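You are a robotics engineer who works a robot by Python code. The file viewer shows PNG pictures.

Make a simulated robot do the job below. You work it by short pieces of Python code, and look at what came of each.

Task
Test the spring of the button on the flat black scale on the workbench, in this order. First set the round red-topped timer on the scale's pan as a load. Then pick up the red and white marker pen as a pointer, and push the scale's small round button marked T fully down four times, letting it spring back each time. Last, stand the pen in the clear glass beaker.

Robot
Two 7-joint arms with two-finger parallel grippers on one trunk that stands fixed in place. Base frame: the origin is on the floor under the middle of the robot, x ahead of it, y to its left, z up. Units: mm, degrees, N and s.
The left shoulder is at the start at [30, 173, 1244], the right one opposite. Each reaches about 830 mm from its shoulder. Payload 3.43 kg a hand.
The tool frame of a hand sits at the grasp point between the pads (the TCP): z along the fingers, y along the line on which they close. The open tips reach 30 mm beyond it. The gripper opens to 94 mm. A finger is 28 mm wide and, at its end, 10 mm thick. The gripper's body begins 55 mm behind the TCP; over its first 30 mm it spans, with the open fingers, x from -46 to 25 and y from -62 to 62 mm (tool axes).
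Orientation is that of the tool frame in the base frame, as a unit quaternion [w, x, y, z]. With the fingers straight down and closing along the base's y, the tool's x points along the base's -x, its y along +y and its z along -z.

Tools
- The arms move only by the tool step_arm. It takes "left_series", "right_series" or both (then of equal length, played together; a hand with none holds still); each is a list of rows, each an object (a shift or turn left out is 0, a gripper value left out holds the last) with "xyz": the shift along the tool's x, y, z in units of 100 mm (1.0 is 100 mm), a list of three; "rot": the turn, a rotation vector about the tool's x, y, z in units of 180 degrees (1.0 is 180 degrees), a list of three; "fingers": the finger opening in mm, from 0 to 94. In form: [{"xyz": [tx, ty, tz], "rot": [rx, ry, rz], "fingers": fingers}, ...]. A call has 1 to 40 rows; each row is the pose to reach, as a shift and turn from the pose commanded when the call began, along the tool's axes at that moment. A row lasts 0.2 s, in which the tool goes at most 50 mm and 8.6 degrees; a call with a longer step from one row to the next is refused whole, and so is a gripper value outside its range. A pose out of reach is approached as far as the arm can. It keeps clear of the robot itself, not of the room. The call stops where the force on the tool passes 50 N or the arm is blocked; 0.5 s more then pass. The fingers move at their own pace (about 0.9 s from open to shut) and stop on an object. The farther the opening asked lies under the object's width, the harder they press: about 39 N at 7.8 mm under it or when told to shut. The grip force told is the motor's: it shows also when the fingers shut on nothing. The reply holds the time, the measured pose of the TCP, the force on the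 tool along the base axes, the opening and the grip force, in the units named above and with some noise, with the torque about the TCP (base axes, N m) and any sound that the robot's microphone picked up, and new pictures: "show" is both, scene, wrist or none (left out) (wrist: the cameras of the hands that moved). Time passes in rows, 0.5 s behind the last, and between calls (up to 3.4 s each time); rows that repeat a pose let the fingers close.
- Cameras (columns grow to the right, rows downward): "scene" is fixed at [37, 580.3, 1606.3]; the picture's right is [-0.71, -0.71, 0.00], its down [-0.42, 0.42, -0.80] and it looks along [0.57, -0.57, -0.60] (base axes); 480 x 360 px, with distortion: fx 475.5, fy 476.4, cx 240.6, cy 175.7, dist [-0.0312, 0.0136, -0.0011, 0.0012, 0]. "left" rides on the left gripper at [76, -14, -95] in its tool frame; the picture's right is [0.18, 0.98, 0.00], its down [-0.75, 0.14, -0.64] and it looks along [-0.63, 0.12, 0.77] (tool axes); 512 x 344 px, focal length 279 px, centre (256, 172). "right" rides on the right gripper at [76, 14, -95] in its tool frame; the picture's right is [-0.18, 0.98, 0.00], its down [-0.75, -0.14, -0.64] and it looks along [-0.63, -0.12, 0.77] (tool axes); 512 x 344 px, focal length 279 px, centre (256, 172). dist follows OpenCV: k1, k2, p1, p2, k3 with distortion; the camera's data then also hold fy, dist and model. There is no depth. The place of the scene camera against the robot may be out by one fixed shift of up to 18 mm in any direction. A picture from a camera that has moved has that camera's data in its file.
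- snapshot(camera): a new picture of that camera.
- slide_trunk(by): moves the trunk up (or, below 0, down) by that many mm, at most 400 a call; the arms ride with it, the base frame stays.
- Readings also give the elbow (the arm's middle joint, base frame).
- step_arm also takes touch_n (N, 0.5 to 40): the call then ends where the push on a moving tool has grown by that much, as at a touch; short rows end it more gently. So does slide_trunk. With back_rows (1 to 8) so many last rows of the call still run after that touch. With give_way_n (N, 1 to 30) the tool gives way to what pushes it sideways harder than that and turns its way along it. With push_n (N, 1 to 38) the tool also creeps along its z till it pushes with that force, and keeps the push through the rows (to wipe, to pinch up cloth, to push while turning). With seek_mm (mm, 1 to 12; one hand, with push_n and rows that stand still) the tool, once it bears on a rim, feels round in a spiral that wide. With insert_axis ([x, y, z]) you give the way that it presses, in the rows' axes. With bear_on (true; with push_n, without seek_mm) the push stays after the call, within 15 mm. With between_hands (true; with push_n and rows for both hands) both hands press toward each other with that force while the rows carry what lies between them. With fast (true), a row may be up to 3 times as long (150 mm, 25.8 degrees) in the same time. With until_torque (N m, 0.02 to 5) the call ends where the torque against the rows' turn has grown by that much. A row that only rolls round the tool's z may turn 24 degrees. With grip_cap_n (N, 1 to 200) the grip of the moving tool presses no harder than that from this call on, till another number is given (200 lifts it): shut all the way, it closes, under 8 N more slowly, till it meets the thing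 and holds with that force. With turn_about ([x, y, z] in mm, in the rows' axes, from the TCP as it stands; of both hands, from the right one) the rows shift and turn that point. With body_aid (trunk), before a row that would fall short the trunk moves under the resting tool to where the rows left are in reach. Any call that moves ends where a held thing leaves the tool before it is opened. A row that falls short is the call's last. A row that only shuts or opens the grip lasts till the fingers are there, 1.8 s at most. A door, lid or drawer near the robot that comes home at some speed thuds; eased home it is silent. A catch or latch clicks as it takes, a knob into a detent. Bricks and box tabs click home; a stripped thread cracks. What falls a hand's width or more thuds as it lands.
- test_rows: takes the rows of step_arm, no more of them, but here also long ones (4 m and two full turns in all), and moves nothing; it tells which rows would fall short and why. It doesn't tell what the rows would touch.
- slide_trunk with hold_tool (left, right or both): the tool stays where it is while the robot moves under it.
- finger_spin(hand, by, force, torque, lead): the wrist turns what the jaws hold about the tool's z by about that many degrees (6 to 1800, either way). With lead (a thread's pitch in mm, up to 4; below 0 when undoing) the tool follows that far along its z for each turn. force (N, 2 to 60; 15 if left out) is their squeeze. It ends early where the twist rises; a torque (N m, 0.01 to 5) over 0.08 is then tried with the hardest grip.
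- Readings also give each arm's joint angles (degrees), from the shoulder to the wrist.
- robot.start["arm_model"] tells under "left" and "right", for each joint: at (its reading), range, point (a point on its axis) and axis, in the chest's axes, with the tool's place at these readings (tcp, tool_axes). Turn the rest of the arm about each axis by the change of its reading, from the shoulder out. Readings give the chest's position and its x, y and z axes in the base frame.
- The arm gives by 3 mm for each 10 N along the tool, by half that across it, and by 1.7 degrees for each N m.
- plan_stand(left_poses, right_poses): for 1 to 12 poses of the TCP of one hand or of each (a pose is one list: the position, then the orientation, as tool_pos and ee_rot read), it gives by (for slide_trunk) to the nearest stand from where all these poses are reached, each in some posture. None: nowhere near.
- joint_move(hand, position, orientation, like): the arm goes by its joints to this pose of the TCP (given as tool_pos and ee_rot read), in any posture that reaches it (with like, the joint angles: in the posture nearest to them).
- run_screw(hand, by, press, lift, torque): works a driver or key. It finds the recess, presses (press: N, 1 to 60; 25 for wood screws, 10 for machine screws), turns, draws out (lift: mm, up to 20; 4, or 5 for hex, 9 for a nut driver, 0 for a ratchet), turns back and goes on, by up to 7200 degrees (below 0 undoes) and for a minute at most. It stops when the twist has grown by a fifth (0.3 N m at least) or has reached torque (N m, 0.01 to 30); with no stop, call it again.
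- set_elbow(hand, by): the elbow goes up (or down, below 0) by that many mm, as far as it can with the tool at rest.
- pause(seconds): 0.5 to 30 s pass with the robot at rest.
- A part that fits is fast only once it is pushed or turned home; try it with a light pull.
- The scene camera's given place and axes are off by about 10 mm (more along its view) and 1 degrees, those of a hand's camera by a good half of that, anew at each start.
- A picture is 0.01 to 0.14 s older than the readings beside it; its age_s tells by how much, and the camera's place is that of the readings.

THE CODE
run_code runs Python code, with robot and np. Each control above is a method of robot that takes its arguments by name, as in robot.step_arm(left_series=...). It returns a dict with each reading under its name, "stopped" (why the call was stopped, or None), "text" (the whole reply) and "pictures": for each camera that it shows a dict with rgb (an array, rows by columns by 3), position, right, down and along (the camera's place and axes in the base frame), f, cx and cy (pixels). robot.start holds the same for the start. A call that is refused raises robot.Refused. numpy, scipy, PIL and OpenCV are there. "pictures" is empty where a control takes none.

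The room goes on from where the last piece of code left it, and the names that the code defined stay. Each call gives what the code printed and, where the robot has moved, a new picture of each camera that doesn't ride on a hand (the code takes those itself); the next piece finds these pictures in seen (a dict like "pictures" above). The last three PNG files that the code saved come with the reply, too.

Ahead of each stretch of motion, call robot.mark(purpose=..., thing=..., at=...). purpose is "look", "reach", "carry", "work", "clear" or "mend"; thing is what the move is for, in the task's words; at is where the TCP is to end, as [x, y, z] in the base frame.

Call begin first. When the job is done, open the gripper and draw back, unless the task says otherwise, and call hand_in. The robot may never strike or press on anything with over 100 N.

Request:
begin()

```text
The code runs in /workdir/runs/start0.
clock: 0.0
left_tool_pos: [397.4, 247.7, 1312.3]
left_ee_rot: [0.001, -0.001, 1.0, 0.0]
left_ft_force: [0.0, -0.6, -0.2]
left_moment: [-0.02, -0.01, 0.02]
left_opening: 94.1
left_finger_force: 0.1
left_joint angles: [-5.7, 6.2, -2.4, 97.2, -20.2, 78.5, 7.7]
left_elbow: [95.8, 277.0, 1543.7]
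right_tool_pos: [325.8, -398.5, 1231.6]
right_ee_rot: [0.0, 0.0, 1.0, 0.0]
right_ft_force: [-0.5, 0.7, 0.2]
right_moment: [-0.03, 0.01, 0.04]
right_opening: 93.8
right_finger_force: 0.1
right_joint angles: [21.4, 0.2, -4.8, 108.8, -20.1, 63.3, -18.3]
right_elbow: [63.3, -299.2, 1543.2]
trunk travel left (down, up): [-361.0, 49.0]
chest position: [0.0, 0.0, 1242.8]
chest axes: [[1.0, 0.0, 0.0], [0.0, 1.0, 0.0], [0.0, 0.0, 1.0]]
at 0 s; pictures: scene
```

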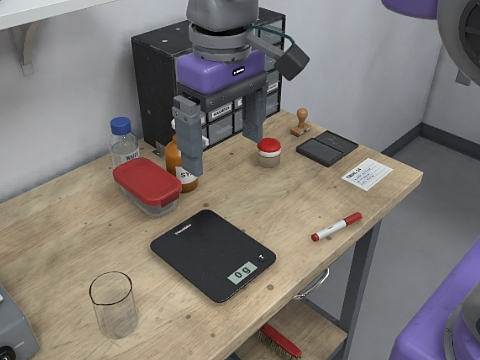

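```python
import numpy as np, cv2
from PIL import Image
print(robot.start.keys())
print(robot.start['arm_model'])
S={}
for c in ['scene','left','right']:
    r=robot.snapshot(camera=c)
    p=r['pictures'][c]; S[c]=p
    print(c,{k:v for k,v in p.items() if k!='rgb'})
    Image.fromarray(p['rgb']).resize((p['rgb'].shape[1]*3,p['rgb'].shape[0]*3),Image.LANCZOS).save(c+'0.png')
print(r['text'])
```

```text
dict_keys(['stopped', 'text', 'clock', 'left_tool_pos', 'left_ee_rot', 'left_ft_force', 'left_moment', 'left_opening', 'left_finger_force', 'left_joint angles', 'left_elbow', 'right_tool_pos', 'right_ee_rot', 'right_ft_force', 'right_moment', 'right_opening', 'right_finger_force', 'right_joint angles', 'right_elbow', 'trunk travel left (down, up)', 'chest position', 'chest axes', 'pictures', 'arm_model'])
{'left': {'at': [-5.74, 6.21, -2.4, 97.22, -20.17, 78.52, 7.75], 'range': [[-129.0, 129.0], [-84.0, 118.0], [-147.0, 147.0], [2.0, 147.0], [-164.0, 164.0], [-115.0, 115.0], [-172.0, 172.0]], 'point': [[30.0, 119.2, -148.5], [30.0, 173.4, 0.0], [40.4, 205.4, 90.7], [99.9, 276.8, 299.4], [200.6, 275.5, 313.1], [397.1, 248.8, 272.8], [397.1, 248.8, 202.8]], 'axis': [[0.0, 0.3429, 0.9394], [0.1, 0.9347, -0.3412], [-0.1077, -0.3307, -0.9376], [0.0584, 0.9393, -0.338], [-0.9711, 0.132, 0.199], [0.1347, 0.9909, -0.0001], [0.0, 0.0001, 1.0]], 'slides': [False, False, False, False, False, False, False], 'tcp': [397.1, 248.8, 67.8], 'tool_axes': [[-1.0, -0.0001, 0.0], [-0.0001, 1.0, -0.0001], [0.0, -0.0001, -1.0]]}, 'right': {'at': [21.41, 0.17, -4.81, 108.83, -20.13, 63.32, -18.32], 'range': [[-129.0, 129.0], [-84.0, 118.0], [-147.0, 147.0], [2.0, 147.0], [-164.0, 164.0], [-115.0, 115.0], [-172.0, 172.0]], 'point': [[30.0, -119.2, -148.5], [30.0, -173.4, 0.0], [30.3, -206.7, 90.8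], [62.7, -299.0, 297.3], [153.9, -342.1, 284.3], [325.5, -398.9, 193.4], [325.5, -398.9, 123.4]], 'axis': [[0.0, 0.3429, -0.9394], [0.3651, 0.8745, 0.3192], [0.0027, -0.3439, 0.939], [0.4419, 0.8428, 0.3074], [0.8482, -0.2809, -0.4491], [0.3144, 0.9493, -0.0001], [-0.0001, 0.0, -1.0]], 'slides': [False, False, False, False, False, False, False], 'tcp': [325.5, -398.9, -11.6], 'tool_axes': [[-1.0, 0.0, 0.0001], [0.0, 1.0, 0.0], [-0.0001, 0.0, -1.0]]}}
scene {'position': array([  37. ,  580.3, 1606.3]), 'right': array([-0.7068, -0.7075,  0.    ]), 'down': array([-0.4249,  0.4244, -0.7996]), 'along': array([ 0.5657, -0.5651, -0.6006]), 'f': 475.5, 'cx': 240.6, 'cy': 175.7, 'fy': 476.4, 'dist': array([-0.0312,  0.0136, -0.0011,  0.0012,  0.    ]), 'model': 'radial', 'age_s': 0.051}
left {'position': array([ 322.5,  234.2, 1405.5]), 'right': array([-1.840e-01,  9.829e-01,  1.000e-04]), 'down': array([0.7538, 0.141 , 0.6419]), 'along': array([ 0.6309,  0.1182, -0.7668]), 'f': 278.6, 'cx': 256.0, 'cy': 172.0, 'age_s': 0.031}
right {'position': array([ 250.8, -384.4, 1325.6]), 'right': array([1.836e-01, 9.830e-01, 5.000e-04]), 'down': array([ 0.7537, -0.141 ,  0.6419]), 'along': array([ 0.6311, -0.1175, -0.7668]), 'f': 278.6, 'cx': 256.0, 'cy': 172.0, 'age_s': 0.031}
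taken
at 0 s; pictures: scene0.png, left0.png, right0.png
```

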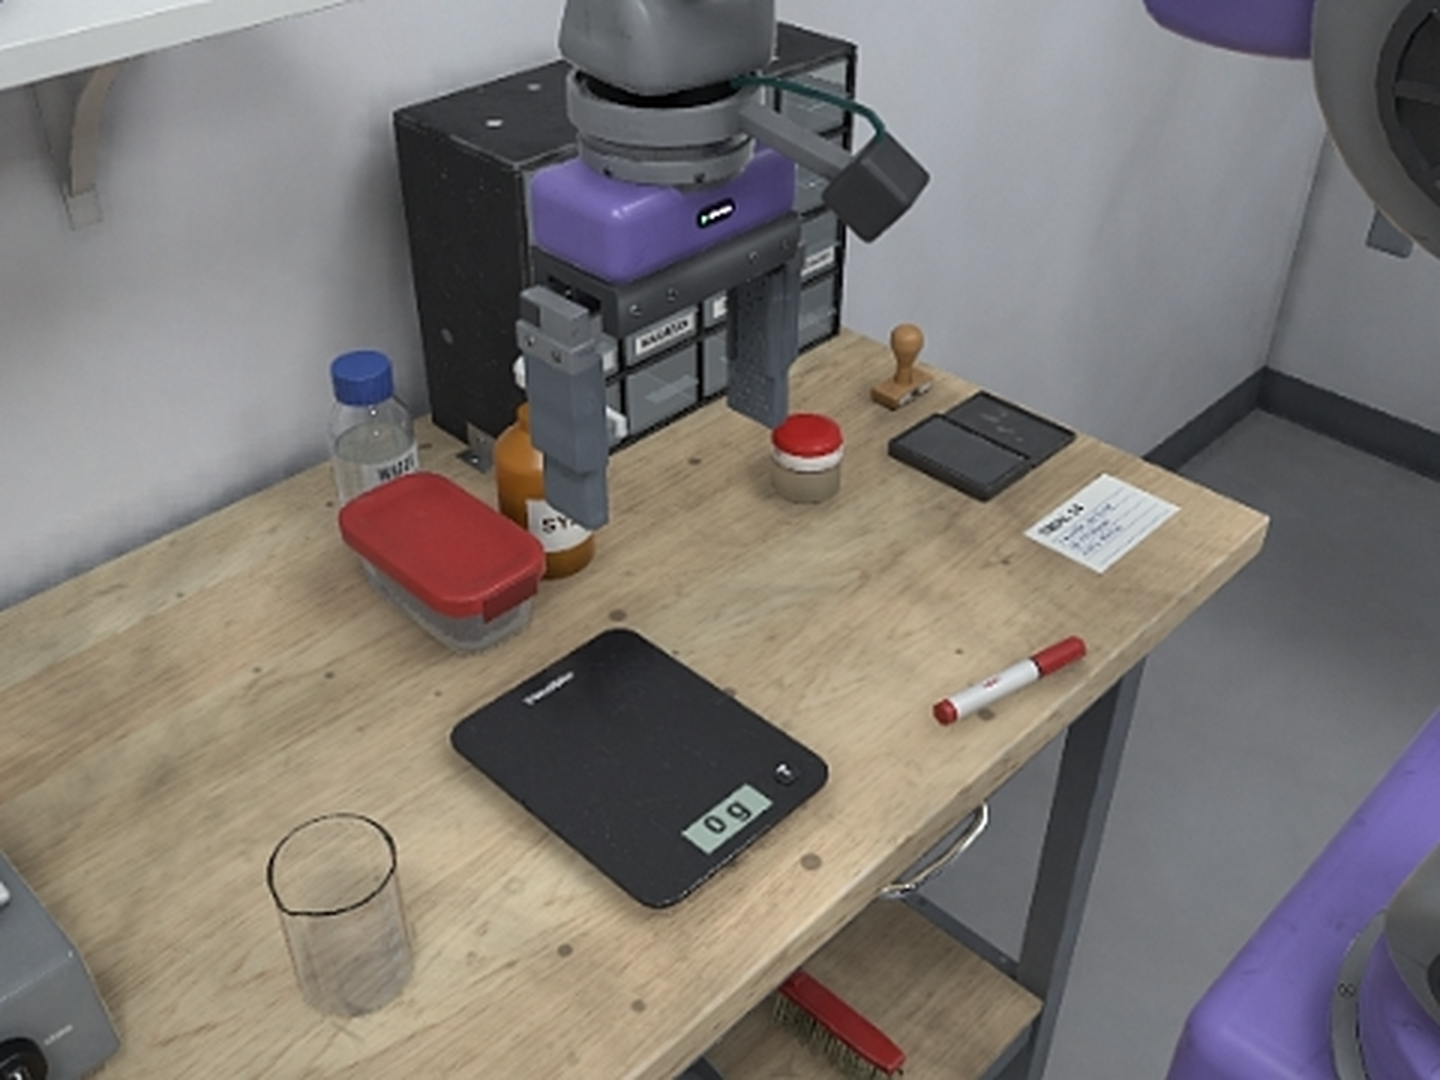

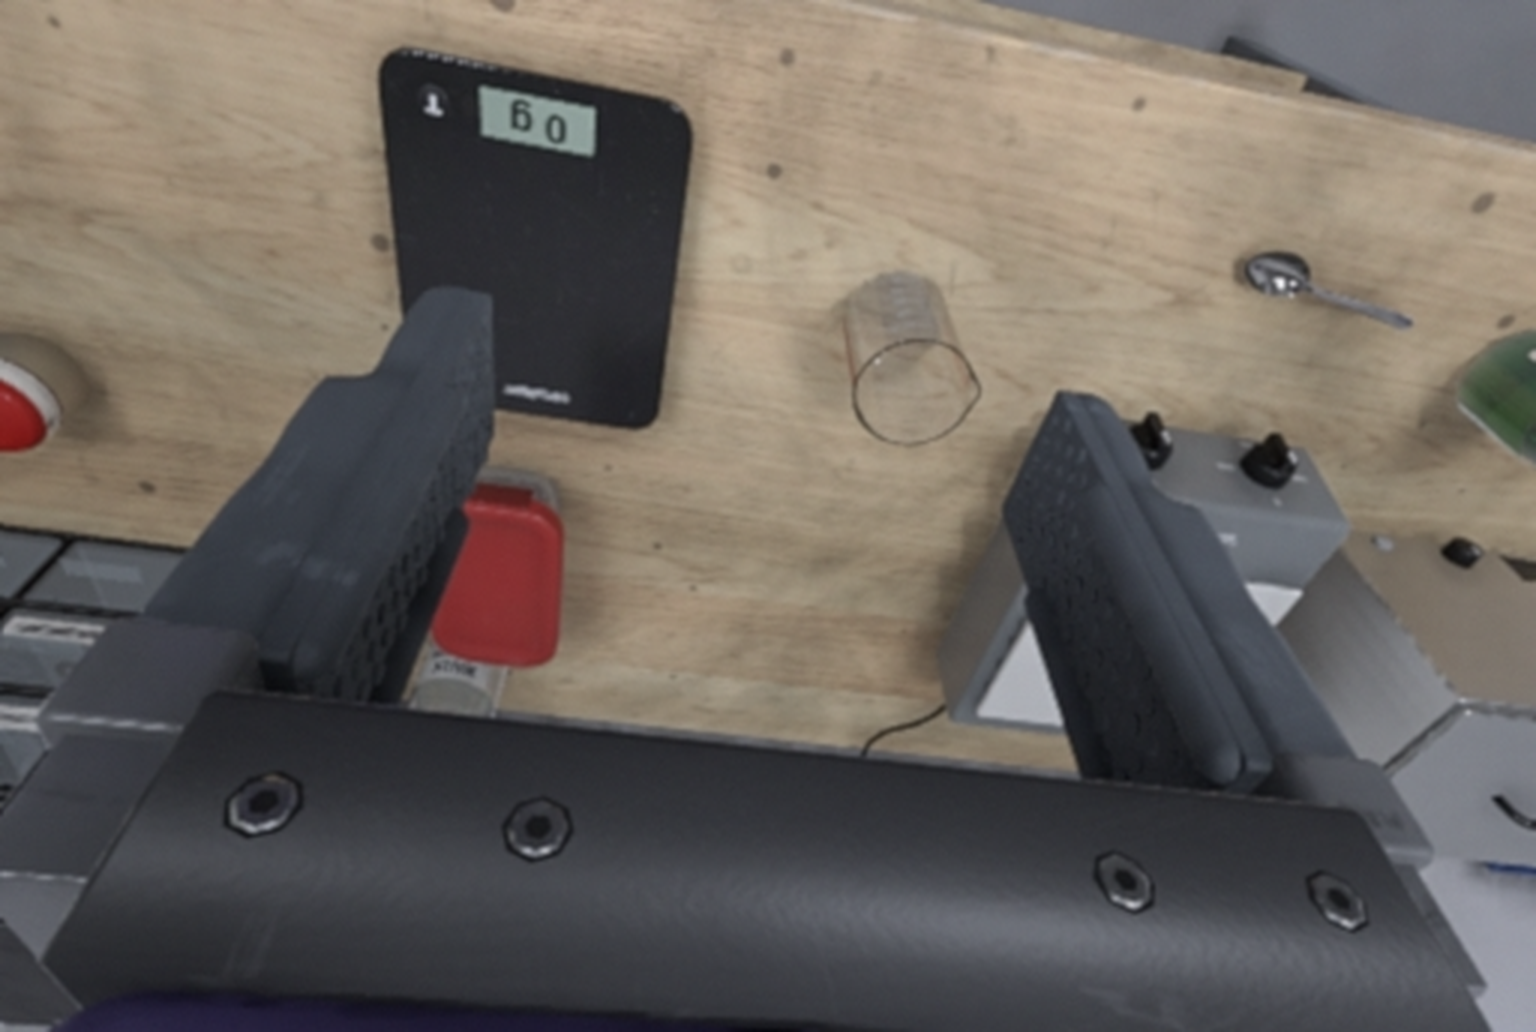

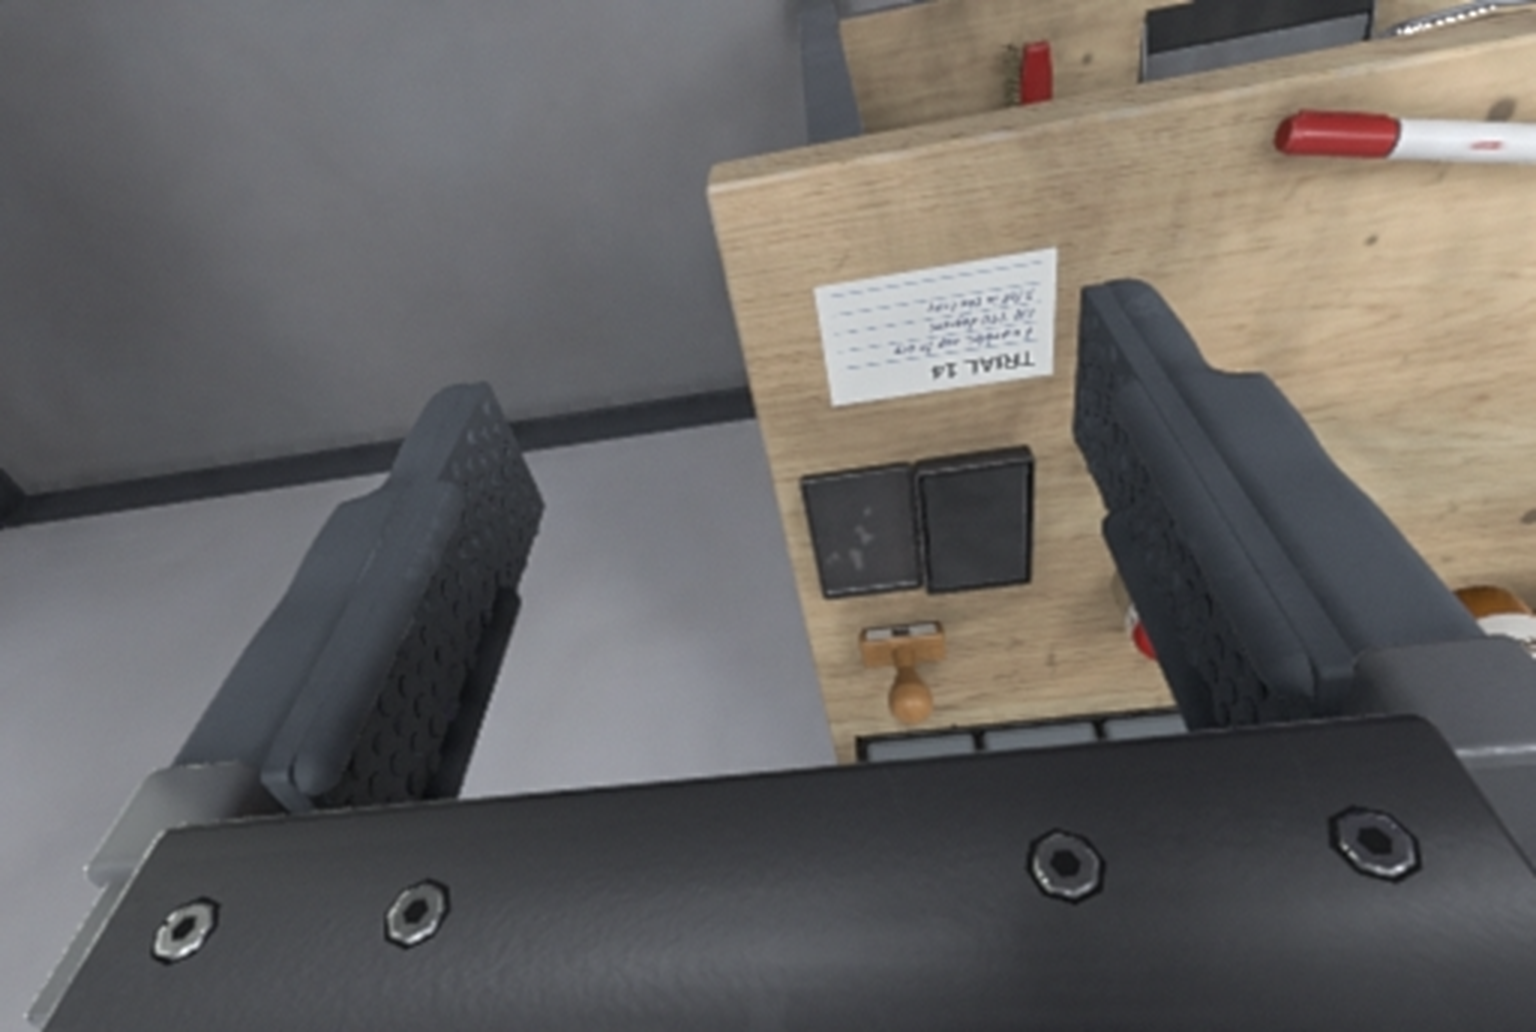

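```python
from scipy.spatial.transform import Rotation as Rot
def ray(p,u,v):
    if 'dist' in p:
        K=np.array([[p['f'],0,p['cx']],[0,p['fy'],p['cy']],[0,0,1]])
        x,y=cv2.undistortPoints(np.array([[[u,v]]],float),K,np.array(p['dist']))[0,0]
    else:
        x,y=(u-p['cx'])/p['f'],(v-p['cy'])/p['f']
    d=x*np.array(p['right'])+y*np.array(p['down'])+np.array(p['along'])
    return np.array(p['position'],float),d/np.linalg.norm(d)
def proj(p,X):
    d=np.array(X,float)-p['position']
    x,y=d@p['right']/(d@p['along']),d@p['down']/(d@p['along'])
    if 'dist' in p:
        k1,k2,p1,p2,k3=p['dist'];r2=x*x+y*y
        s=1+k1*r2+k2*r2*r2
        x,y=x*s+2*p1*x*y+p2*(r2+2*x*x),y*s+p1*(r2+2*y*y)+2*p2*x*y
    return np.array([p['cx']+p['f']*x,p['cy']+p.get('fy',p['f'])*y])
def tri(rs):
    A=np.zeros((3,3));b=np.zeros(3)
    for o,d in rs:
        M=np.eye(3)-np.outer(d,d);A+=M;b+=M@o
    X=np.linalg.solve(A,b)
    return X,[round(float(np.linalg.norm(np.cross(X-o,d))),1) for o,d in rs]
def onz(p,u,v,z):
    o,d=ray(p,u,v);return o+d*(z-o[2])/d[2]
def px(u,v,s=3): return (u+.5)/s-.5,(v+.5)/s-.5
def crop(p,box,s,name):
    x0,y0,x1,y1=box
    im=Image.fromarray(p['rgb'][y0:y1,x0:x1]).resize(((x1-x0)*s,(y1-y0)*s),Image.BICUBIC); im.save(name)
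np.set_printoptions(precision=1,suppress=True)
C=[('T',(785,771),'left',(432,103)),('k1',(811,861),'left',(503,3)),('k2',(565,950),'left',(774,171)),('k3',(638,1005),'left',(787,57)),('k4',(729,692),'left',(379,242)),('k5',(695,461),'left',(147,487)),
('k6',(960,651),'right',(1371,240)),('k7',(986,715),'right',(1502,108)),('c1',(1024,535),'right',(1052,374)),('c2',(1104,474),'right',(833,406)),('c3',(1181,509),'right',(815,288)),('c4',(1101,572),'right',(1056,248)),('corner',(1270,516),'right',(709,188)),
('d1',(682,833),'left',(594,157)),('d2',(745,785),'left',(480,136)),('d3',(772,804),'left',(479,86)),('d4',(709,854),'left',(596,106)),('k8',(329,675),'left',(657,545)),('k9',(257,670),'left',(693,588)),('k10',(438,693),'left',(608,467)),('stamp',(906,340),'right',(910,702))]
for n,a,c,b in C:
    print(n,*tri([ray(S['scene'],*px(*a)),ray(S[c],*px(*b))]))
crop(S['scene'],(240,120,380,260),8,'a.png')
crop(S['scene'],(140,195,290,315),8,'b.png')
```

```text
T [481.2  72.4 894.7] [3.3, 3.3]
k1 [426.4 107.8 878.4] [1.9, 1.9]
k2 [484.5 268.  881.7] [0.9, 0.9]
k3 [422.2 263.7 885.1] [1.4, 1.4]
k4 [584.9  21.8 864. ] [3.3, 3.3]
k5 [ 900.2 -245.3  792.6] [2.5, 2.5]
k6 [ 474.7 -105.5  896.4] [1.1, 1.1]
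k7 [418.2 -62.5 898.1] [0.1, 0.1]
c1 [ 530.  -265.5  889.5] [1.4, 1.4]
c2 [ 534.5 -396.6  882.9] [0.4, 0.4]
c3 [ 456.  -395.9  884.4] [1.6, 1.6]
c4 [ 453.5 -265.7  891. ] [0.9, 0.9]
corner [ 394.2 -441.4  883.8] [4.1, 4.1]
d1 [491.4 162.4 896.9] [0.9, 0.9]
d2 [496.6  95.9 886.9] [2.9, 2.9]
d3 [468.5  98.1 891.9] [3.6, 3.6]
d4 [463.7 163.3 900. ] [2.3, 2.3]
k8 [815.2 227.8 865.8] [0.2, 0.2]
k9 [858.3 264.8 867.8] [1.1, 1.1]
k10 [738.3 181.1 867.2] [0.3, 0.3]
stamp [ 750.1 -373.7  945.3] [3.3, 3.3]
at 0 s; pictures: a.png, b.png
```

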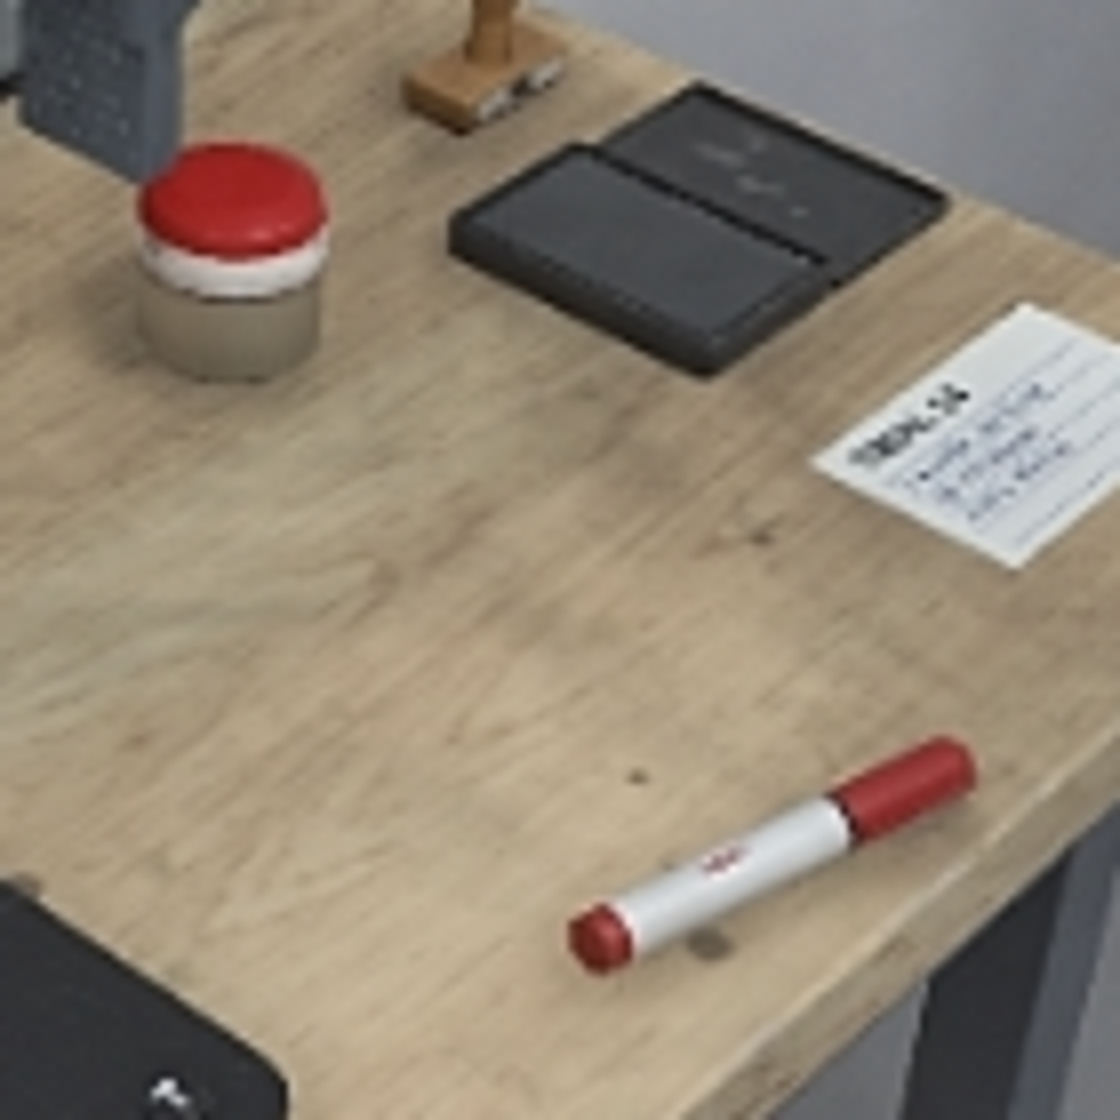

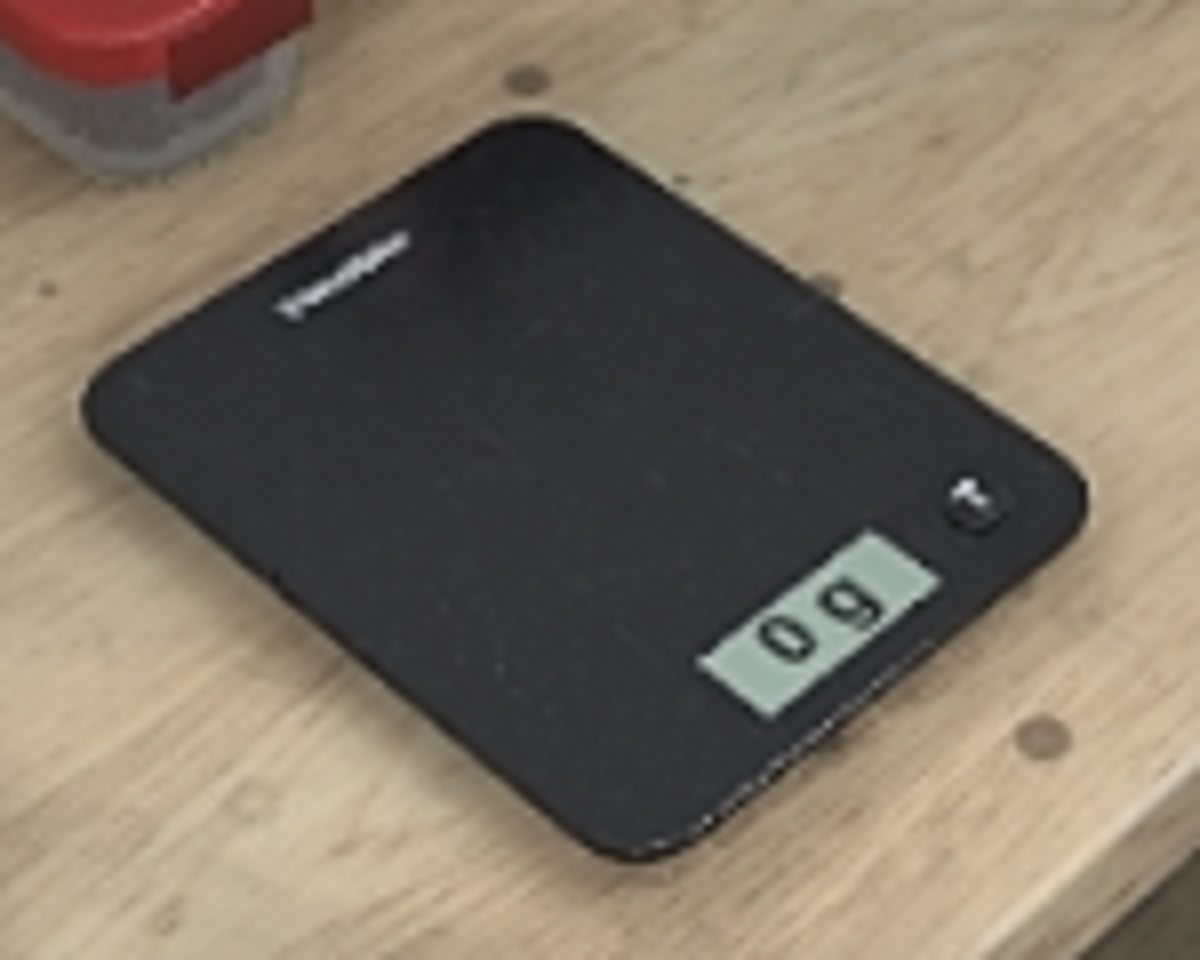

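```python
from scipy.optimize import least_squares
def avgshot(c,n=6):
    ps=[];rs=[]
    for i in range(n):
        r=robot.snapshot(camera=c);ps.append(r['pictures'][c]);rs.append(r)
    p=dict(ps[0]);p['rgb']=np.mean([q['rgb'].astype(float) for q in ps],0).round().astype(np.uint8)
    for k in ['position','right','down','along']: p[k]=np.mean([q[k] for q in ps],0)
    p['cam']=c
    return p,ps,rs
for c in ['scene','left','right']:
    S[c],ps,rs=avgshot(c)
    print([q['position'] for q in ps]); print(rs[0].keys())
def corr(p,e):
    R=np.array([p['right'],p['down'],p['along']]).T
    U,_,Vt=np.linalg.svd(R);R=U@Vt
    q=dict(p);q['position']=p['position']+R@e[:3]
    R2=R@Rot.from_rotvec(np.radians(e[3:6])).as_matrix()
    q['right'],q['down'],q['along']=R2.T
    return q
C2=[c for c in C if c[0] not in('k5','k4','corner')]
def unpack(x):
    return {c:corr(S[c],x[6*i:6*i+6]) for i,c in enumerate(['scene','left','right'])}
def res(x):
    cams=unpack(x);out=[]
    out+=list(x[:6]/[8,8,12,.7,.7,.7])+list(x[6:12]/[4,4,5,.4,.4,.4])+list(x[12:18]/[4,4,5,.4,.4,.4])
    for i,(n,a,c,b) in enumerate(C2):
        X=x[20+3*i:23+3*i]
        out+=list((proj(cams['scene'],X)-px(*a))/.5)+list((proj(cams[c],X)-px(*b))/.5)
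        if n[0] in 'kc': out.append((X[2]-x[18])/.3)
        if n[0]=='d': out.append((X[2]-x[19])/.3)
    return np.array(out)
x0=np.r_[np.zeros(18),885,900,np.concatenate([tri([ray(S['scene'],*px(*a)),ray(S[c],*px(*b))])[0] for n,a,c,b in C2])]
sol=least_squares(res,x0);x=sol.x
print(sol.cost,x[:20]); print(np.sqrt(np.diag(np.linalg.inv(sol.jac.T@sol.jac)))[:23])
for i,c in enumerate(C2): print(c[0],x[20+3*i:23+3*i])
cams=unpack(x);z0=x[18]
crop(S['scene'],(70,255,160,350),10,'a.png')
crop(S['left'],(115,5,345,160),6,'b.png')
crop(S['right'],(412,20,512,90),10,'c.png')
```

```text
[array([  37. ,  580.3, 1606.3]), array([  37. ,  580.3, 1606.3]), array([  37. ,  580.3, 1606.3]), array([  37. ,  580.3, 1606.3]), array([  37. ,  580.3, 1606.3]), array([  37. ,  580.3, 1606.3])]
dict_keys(['stopped', 'text', 'taken', 'pictures'])
[array([ 322.5,  234.2, 1405.5]), array([ 322.5,  234.2, 1405.5]), array([ 322.5,  234.2, 1405.5]), array([ 322.5,  234.2, 1405.5]), array([ 322.5,  234.2, 1405.5]), array([ 322.5,  234.2, 1405.5])]
dict_keys(['stopped', 'text', 'taken', 'pictures'])
[array([ 250.8, -384.4, 1325.6]), array([ 250.8, -384.4, 1325.6]), array([ 250.8, -384.4, 1325.6]), array([ 250.8, -384.4, 1325.6]), array([ 250.8, -384.4, 1325.6]), array([ 250.8, -384.4, 1325.6])]
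dict_keys(['stopped', 'text', 'taken', 'pictures'])
11.52907343265193 [ -6.9  -0.5   1.6   0.7   1.   -0.   -0.7  -1.4  -3.2  -0.1   0.1  -0.
   0.1   0.2   1.6  -0.2  -0.   -0.3 909.  925.6]
[5.3 5.7 7.5 0.3 0.3 0.3 3.5 3.4 3.6 0.3 0.3 0.3 3.9 3.5 4.1 0.3 0.4 0.3
 6.3 6.7 4.7 4.3 7.4]
T [467.   79.8 927.9]
k1 [416.6 112.5 909. ]
k2 [473.4 265.1 909. ]
k3 [414.7 260.8 909. ]
k6 [ 469.4 -115.9  909. ]
k7 [414.5 -73.7 909. ]
c1 [ 520.  -271.8  909. ]
c2 [ 520.1 -396.7  909. ]
c3 [ 445.3 -396.6  909. ]
c4 [ 445.8 -272.4  909. ]
d1 [479.  164.3 925.7]
d2 [479.5 104.2 925.6]
d3 [454.7 104.3 925.6]
d4 [453.4 164.2 925.7]
k8 [776.2 228.4 909. ]
k9 [818.3 262.6 909. ]
k10 [705.1 184.4 909. ]
stamp [ 730.1 -374.5  967. ]
at 0 s; pictures: a.png, b.png, c.png
```

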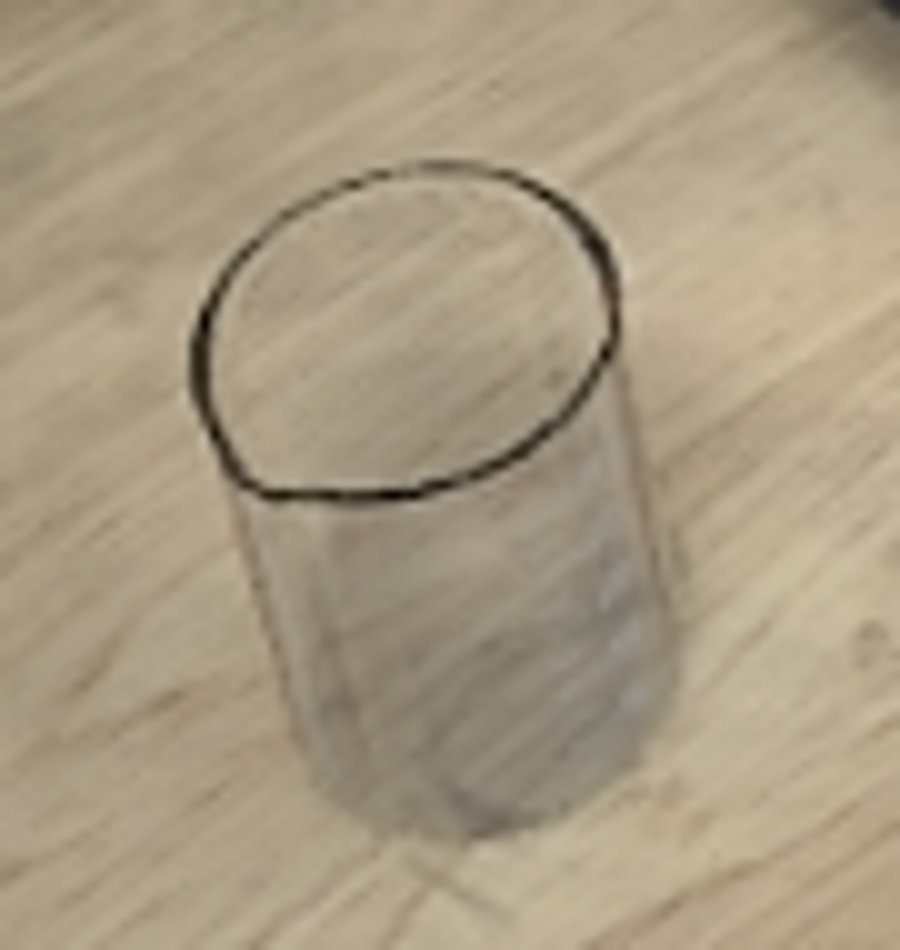

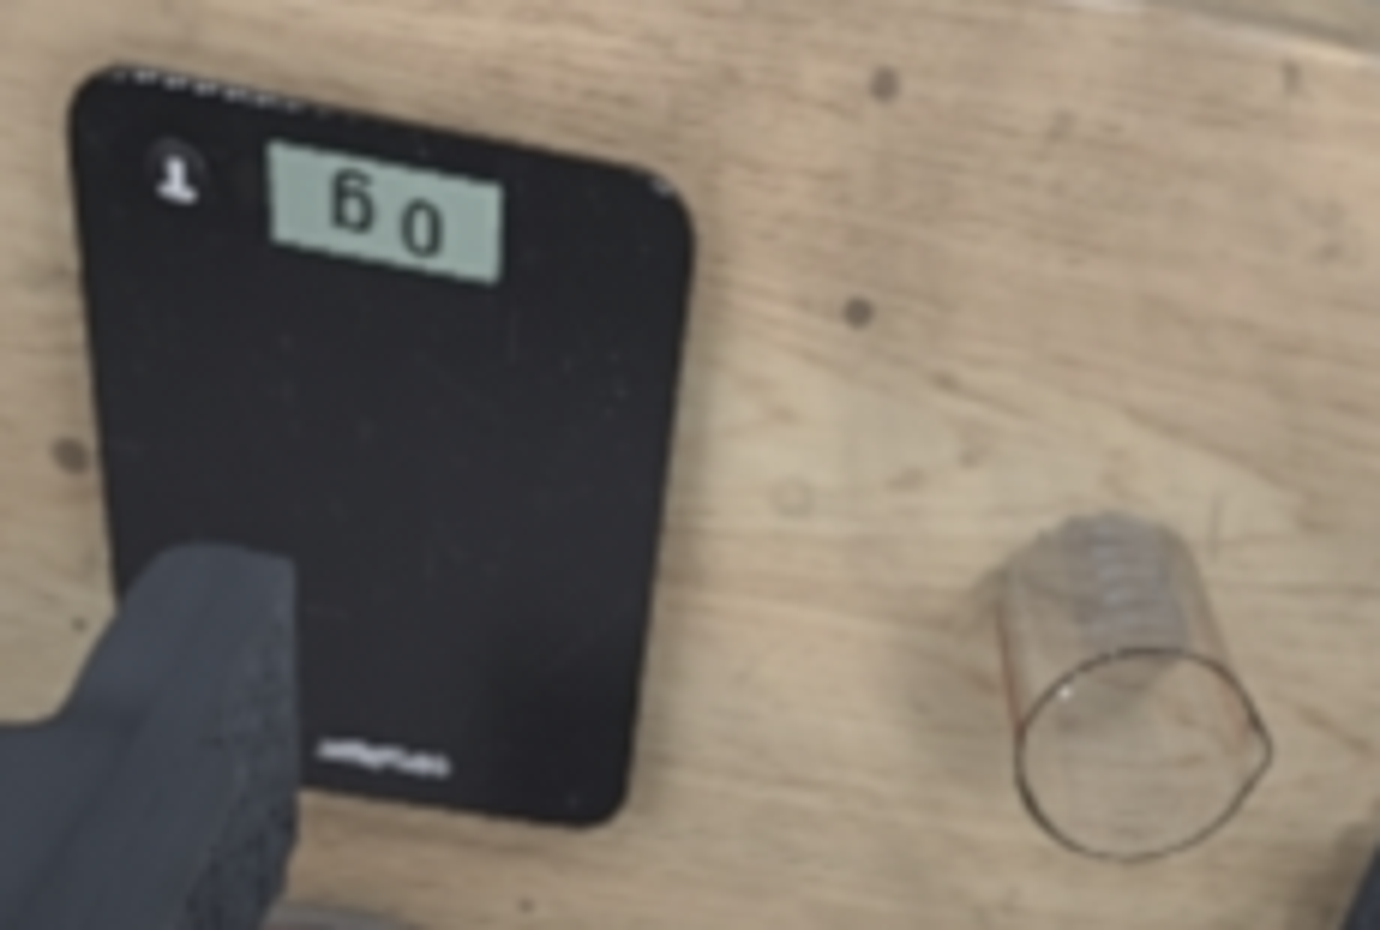

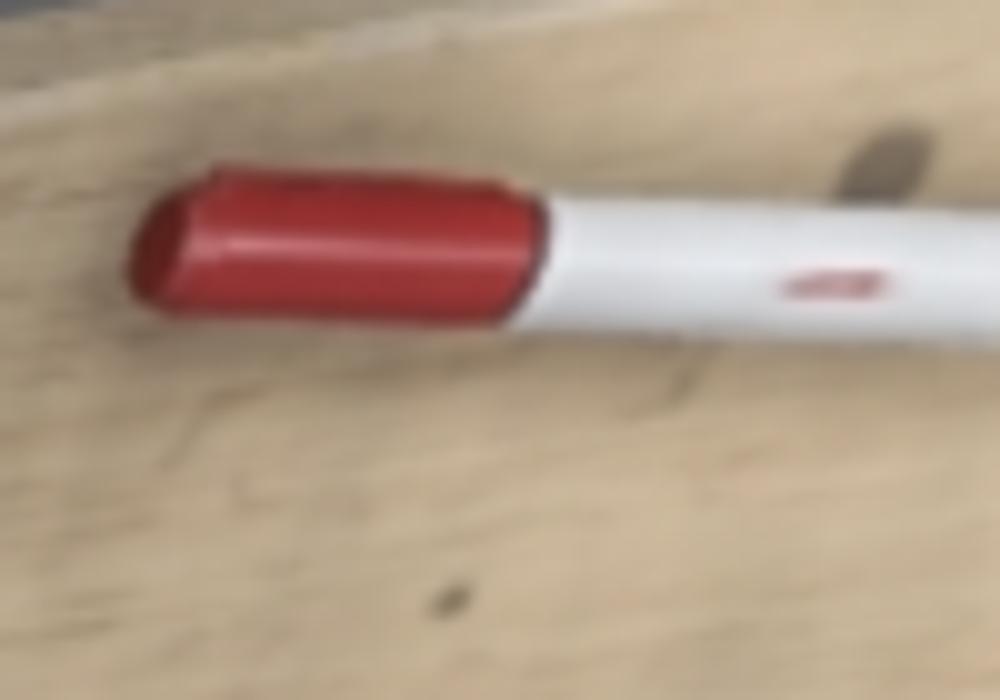

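```python
def cp(box,s,u,v): return box[0]+(u+.5)/s-.5, box[1]+(v+.5)/s-.5
rimS=[cp((70,255),10,*q) for q in [(200,360),(250,245),(350,183),(440,165),(540,190),(600,255),(615,320),(560,420),(470,477),(370,498)]]
rimL=[cp((115,5),6,*q) for q in [(1018,755),(1060,685),(1150,650),(1215,672),(1190,843),(1125,859),(1050,825)]]
def fitcircle(obs,x0):
    def r(x): return [np.linalg.norm(onz(p,u,v,x[2])[:2]-x[:2])-x[3] for p,pts in obs for u,v in pts]
    s=least_squares(r,x0);return s.x,np.abs(s.fun).max()
print('beaker',fitcircle([(cams['scene'],rimS),(cams['left'],rimL)],[540,340,1000,35]))
B=(240,120)
print('timer base front',onz(cams['scene'],*cp(B,8,228,380),z0))
for z in (50,55,60,65):
    print(z,'top',onz(cams['scene'],*cp(B,8,234,193),z0+z),'L/R',onz(cams['scene'],*cp(B,8,138,230),z0+z-15),onz(cams['scene'],*cp(B,8,330,230),z0+z-15))
print('pen',onz(cams['scene'],*cp(B,8,594,942),z0+9),onz(cams['scene'],*cp(B,8,957,763),z0+9),onz(cams['right'],*cp((412,20),10,160,250),z0+9),onz(cams['right'],*cp((412,20),10,990,277),z0+9))
for q in [(85,400),(530,115),(1090,500),(640,855)]: print('scale',onz(cams['scene'],*cp((140,195),8,*q),z0+17))
print('cabinet',onz(cams['scene'],*px(838,333),z0),onz(cams['scene'],*px(612,462),z0),'bottle',onz(cams['scene'],*px(556,555),z0),'box',onz(cams['scene'],*px(480,650),z0))
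for h in range(0,400,50): print(h,proj(cams['scene'],onz(cams['scene'],*px(838,333),z0)+[0,0,h])*3,proj(cams['scene'],onz(cams['scene'],*px(556,550),z0)+[0,0,h])*3)
AM=robot.start['arm_model']
def fk(h,q,cz=1242.8,full=False):
    m=AM[h];R=np.eye(3);t=np.zeros(3);pts=[]
    for i in range(7):
        a=np.array(m['axis'][i]);a=a/np.linalg.norm(a);p=np.array(m['point'][i])
        pts.append(R@p+t+[0,0,cz])
        Ri=Rot.from_rotvec(a*np.radians(q[i]-m['at'][i])).as_matrix()
        t=R@(p-Ri@p)+t;R=R@Ri
    P=R@np.array(m['tcp'])+t+[0,0,cz];RR=R@np.array(m['tool_axes']).T
    return (P,RR,pts) if full else (P,RR)
def ik(h,P,R,q0,cz=1242.8):
    lo,hi=np.array(AM[h]['range']).T
    def r(q):
        p,RR=fk(h,q,cz)
        return np.r_[p-P,Rot.from_matrix(RR@R.T).as_rotvec()*300,(q-q0)*0.02]
    s=least_squares(r,np.clip(q0,lo+1,hi-1),bounds=(lo,hi));return s.x,np.linalg.norm(s.fun[:6])
```

```text
beaker (array([ 549.6,  359.8, 1001.7,   33.9]), np.float64(1.5412001289004351))
timer base front [ 677.2 -177.9  909. ]
50 top [ 698.5 -201.4  959. ] L/R [ 720.8 -181.4  944. ] [ 677.5 -225.   944. ]
55 top [ 693.5 -195.3  964. ] L/R [ 715.7 -175.6  949. ] [ 672.7 -218.8  949. ]
60 top [ 688.4 -189.3  969. ] L/R [ 710.5 -169.8  954. ] [ 667.9 -212.7  954. ]
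65 top [ 683.3 -183.2  974. ] L/R [ 705.4 -164.   959. ] [ 663.1 -206.6  959. ]
pen [432.9 -45.7 918. ] [ 404.8 -173.7  918. ] [ 405.4 -174.3  918. ] [429.5 -61.1 918. ]
scale [649.8 212.2 926. ]
scale [652.4  57.9 926. ]
scale [447.4  59.3 926. ]
scale [447.4 212.2 926. ]
cabinet [ 851.6 -424.7  909. ] [ 838.1 -103.1  909. ] bottle [769.9  19.3 909. ] box [721.3 134.2 909. ]
0 [837. 332.] [555. 549.]
50 [839.9 287.4] [551.3 498.3]
100 [843. 241.] [547.4 444.8]
150 [846.1 192.6] [543.3 388.3]
200 [849.4 142.2] [539.  328.7]
250 [852.9  89.5] [534.5 265.6]
300 [856.5  34.4] [529.7 198.7]
350 [860.3 -23.1] [524.7 127.8]
at 0 s; pictures: none, as the robot has not moved
```

```python
from scipy.spatial.transform import Slerp
R0=np.diag([-1.,1,-1])
def Rz(a): return Rot.from_euler('z',a,degrees=True).as_matrix()
def Ry(a): return Rot.from_euler('y',a,degrees=True).as_matrix()
def Rx(a): return Rot.from_euler('x',a,degrees=True).as_matrix()
def q2R(q): return Rot.from_quat([q[1],q[2],q[3],q[0]]).as_matrix()
def R2q(R): q=Rot.from_matrix(R).as_quat(); return [float(q[3]),*map(float,q[:3])]
def pose(r,h='right'): return np.array(r[h+'_tool_pos'],float),q2R(r[h+'_ee_rot'])
def bez(ctrl,t):
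    c=[np.array(k,float) for k in ctrl]
    while len(c)>1: c=[a*(1-t)+b*t for a,b in zip(c[:-1],c[1:])]
    return c[0]
def path(ctrl,Ra,Rb,v=36,w=7,rs=(0,1),nmin=3):
    ts=np.linspace(0,1,401);P=np.array([bez(ctrl,t) for t in ts])
    s=np.r_[0,np.cumsum(np.linalg.norm(np.diff(P,axis=0),axis=1))];L=s[-1]
    u=s/L if L>1e-6 else ts
    k=np.clip((u-rs[0])/(rs[1]-rs[0]),0,1)
    if rs!=(0,1): k=0.5*k+0.5*k*k*(3-2*k)
    ang=np.degrees(Rot.from_matrix(Ra.T@Rb).magnitude())
    c=np.r_[0,np.cumsum(np.maximum(np.diff(s)/v,np.diff(k)*ang/w)+1e-9)]
    n=max(nmin,int(np.ceil(c[-1]+2.0)))
    vel=np.minimum(1,np.minimum(np.arange(n)+.8,n-np.arange(n)-.2)/2.6)
    cs=np.cumsum(vel)/vel.sum()*c[-1]
    sl=Slerp([0,1],Rot.from_matrix([Ra,Rb]))
    return [(bez(ctrl,np.interp(ci,c,ts)),sl(float(np.clip(np.interp(ci,c,k),0,1))).as_matrix()) for ci in cs]
def rows(base,poses,f=None):
    P,R=base;out=[]
    for i,(p,r) in enumerate(poses):
        d={'xyz':[float(a) for a in R.T@(p-P)/100],'rot':[float(a) for a in Rot.from_matrix(R.T@r).as_rotvec()/np.pi]}
        if f is not None: d['fingers']=float(f[i] if hasattr(f,'__len__') else f)
        out.append(d)
    return out
Rt=Ry(-25)@R0; print(Rt*10)
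a=25
Rg=Rz(78)@Ry(a)@Rz(180)@R0; print(Rg*10)
def Rpress(h): return Rz(h)@Ry(a-90)@Rz(180)@R0
print(Rpress(60)*10)
seq=[('hover',[648,-198,1051],Rt),('grasp',[694,-198,951],Rt),('place',[575,138,968],Rz(15)@Rt),('up',[520,120,1080],Rz(15)@Rt),('penhov',[436,-25,1030],Rg),('pen',[428,-60,943],Rg),('lift',[430,-40,1060],Rg),('press',[455,57,1048],Rpress(60)),('bh',[537,337,1150],Rpress(60)),('beak',[537,337,1032],Rpress(60))]
q=np.array(robot.start['right_joint angles']);cur=pose(robot.start)
for n,P,R in seq:
    for p,r in path([cur[0],P],cur[1],R):
        q,e=ik('right',p,r,q)
    cur=(np.array(P,float),R);pts=fk('right',q,full=True)[2]
    print(n,q,round(e,1),'elbow',pts[3],'wrist',pts[5])
print(robot.plan_stand(right_poses=[list(map(float,P))+R2q(R) for n,P,R in seq])['text'])
print(robot.test_rows(right_series=rows(pose(robot.start),[(np.array(P,float),R) for n,P,R in seq]))['text'])
```

```text
[[-9.1  0.   4.2]
 [ 0.  10.   0. ]
 [-4.2  0.  -9.1]]
[[ 1.9  9.8 -0.9]
 [ 8.9 -2.1 -4.1]
 [-4.2  0.  -9.1]]
[[ 2.1  8.7  4.5]
 [ 3.7 -5.   7.8]
 [ 9.1 -0.  -4.2]]
hover [ -0.3  53.4  -5.1  76.2 -30.1  27.1  17.9] 0.0 elbow [ 309.8 -231.1 1396.4] wrist [ 561.3 -198.  1236.8]
grasp [  5.   73.7  -2.   52.6 -29.3  29.3  13. ] 0.0 elbow [ 348.1 -220.  1285.7] wrist [ 607.3 -198.  1136.8]
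place [-35.   77.2 -12.9  68.9 -29.   23.   40. ] 0.0 elbow [ 298.4  -19.  1339.6] wrist [ 491.3  115.6 1153.8]
up [-43.2  56.6 -15.1  90.  -29.2  24.3  42.5] 0.0 elbow [ 246.3  -45.7 1448.1] wrist [ 436.3   97.6 1265.8]
penhov [-56.5  70.8 -45.5  91.3   7.7  55.6 123.3] 0.0 elbow [ 223.6   30.1 1405.1] wrist [ 454.    59.8 1215.8]
pen [-50.4  78.6 -42.6  94.1   9.5  43.  122.4] 0.0 elbow [ 253.4   31.5 1358.4] wrist [ 446.    24.8 1128.8]
lift [-58.3  66.1 -47.6  95.    6.2  56.4 121.8] 0.0 elbow [ 212.3   19.6 1429.2] wrist [ 448.    44.8 1245.8]
press [ 39.   71.2  49.7 123.6  -1.2 -20.1  91. ] 0.0 elbow [ 290.  -366.6 1259.6] wrist [ 362.1 -103.9 1134.6]
bh [-20.3  73.5  31.7  72.6  35.9  -9.   94.5] 0.0 elbow [ 321.6  -75.  1345.2] wrist [ 444.1  176.1 1236.6]
beak [-11.1  92.3  42.7  67.2  17.9 -13.8  91.5] 0.0 elbow [ 340.5  -79.9 1235.2] wrist [ 444.1  176.1 1118.6]
by: 0.0
every row is in reach
at 0 s; pictures: scene
```

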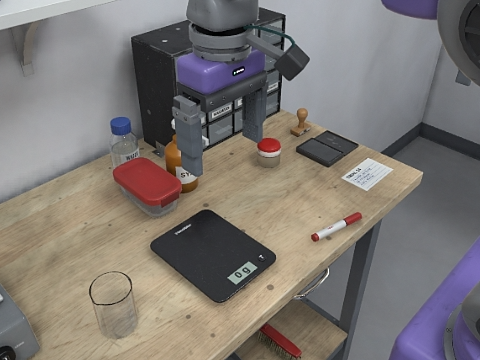

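```python
def brief(r,h='right'):
    print('stop',r['stopped'],'t',r['clock'],'pos',r[h+'_tool_pos'],'F',r[h+'_ft_force'],'M',r[h+'_moment'],'open',r[h+'_opening'],'grip',r[h+'_finger_force'],'q',r[h+'_joint angles'],'chest',r['chest position'][2])
    for k in r:
        if k not in robot.start: print(k,r[k])
def big(p,name,s=3): crop(p,(0,0,p['rgb'].shape[1],p['rgb'].shape[0]),s,name)
cmd=pose(robot.start)
tgt=np.array([646.,-198,1052])
robot.mark(purpose='reach',thing='round red-topped timer',at=[694,-198,950])
ps=path([cmd[0],[585,-215,1180],tgt],cmd[1],Rt)
r=robot.step_arm(right_series=rows(cmd,ps,94));brief(r);print(r['text'])
cmd=(tgt,Rt)
V={'s0':S['scene'],'l0':S['left'],'r0':S['right']}
V['r1'],_,_=avgshot('right');V['s1'],_,_=avgshot('scene');RD={'r0':robot.start,'r1':r}
big(V['r1'],'a.png');big(V['s1'],'b.png')
print({k:v for k,v in V['r1'].items() if k!='rgb'})
```

```text
stop None t 3.5 pos [643.9, -198.0, 1052.7] F [-0.7, -1.1, 0.6] M [-0.02, -0.03, -0.01] open 93.8 grip 0.0 q [0.2, 52.7, -4.1, 77.5, -32.6, 27.0, 20.0] chest 1242.8
right joints allow a turn about the tool's z of [210.0, -210.0]
clock: 3.5
left_tool_pos: [397.5, 247.6, 1312.3]
left_ee_rot: [0.001, -0.001, 1.0, 0.0]
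left_ft_force: [0.4, 0.3, 0.2]
left_moment: [0.01, -0.03, 0.0]
left_opening: 94.1
left_finger_force: 0.1
left_joint angles: [-5.7, 6.2, -2.4, 97.2, -20.2, 78.5, 7.7]
left_elbow: [95.8, 277.0, 1543.7]
right_tool_pos: [643.9, -198.0, 1052.7]
right_ee_rot: [0.215, 0.001, 0.977, -0.001]
right_ft_force: [-0.7, -1.1, 0.6]
right_moment: [-0.02, -0.03, -0.01]
right_opening: 93.8
right_finger_force: 0.0
right_joint angles: [0.2, 52.7, -4.1, 77.5, -32.6, 27.0, 20.0]
right_elbow: [308.0, -232.6, 1400.5]
right joints allow a turn about the tool's z of: [210.0, -210.0]
trunk travel left (down, up): [-361.0, 49.0]
chest position: [0.1, 0.0, 1242.8]
chest axes: [[1.0, 0.0, -0.0001], [0.0, 1.0, 0.0], [0.0001, 0.0, 1.0]]
{'position': array([ 537.5, -183.9, 1105. ]), 'right': array([0.2, 1. , 0.1]), 'down': array([ 0.4, -0.1,  0.9]), 'along': array([ 0.9, -0.1, -0.4]), 'f': 278.6, 'cx': 256.0, 'cy': 172.0, 'age_s': 0.051, 'cam': 'right'}
at 4 s; pictures: scene, a.png, b.png
```

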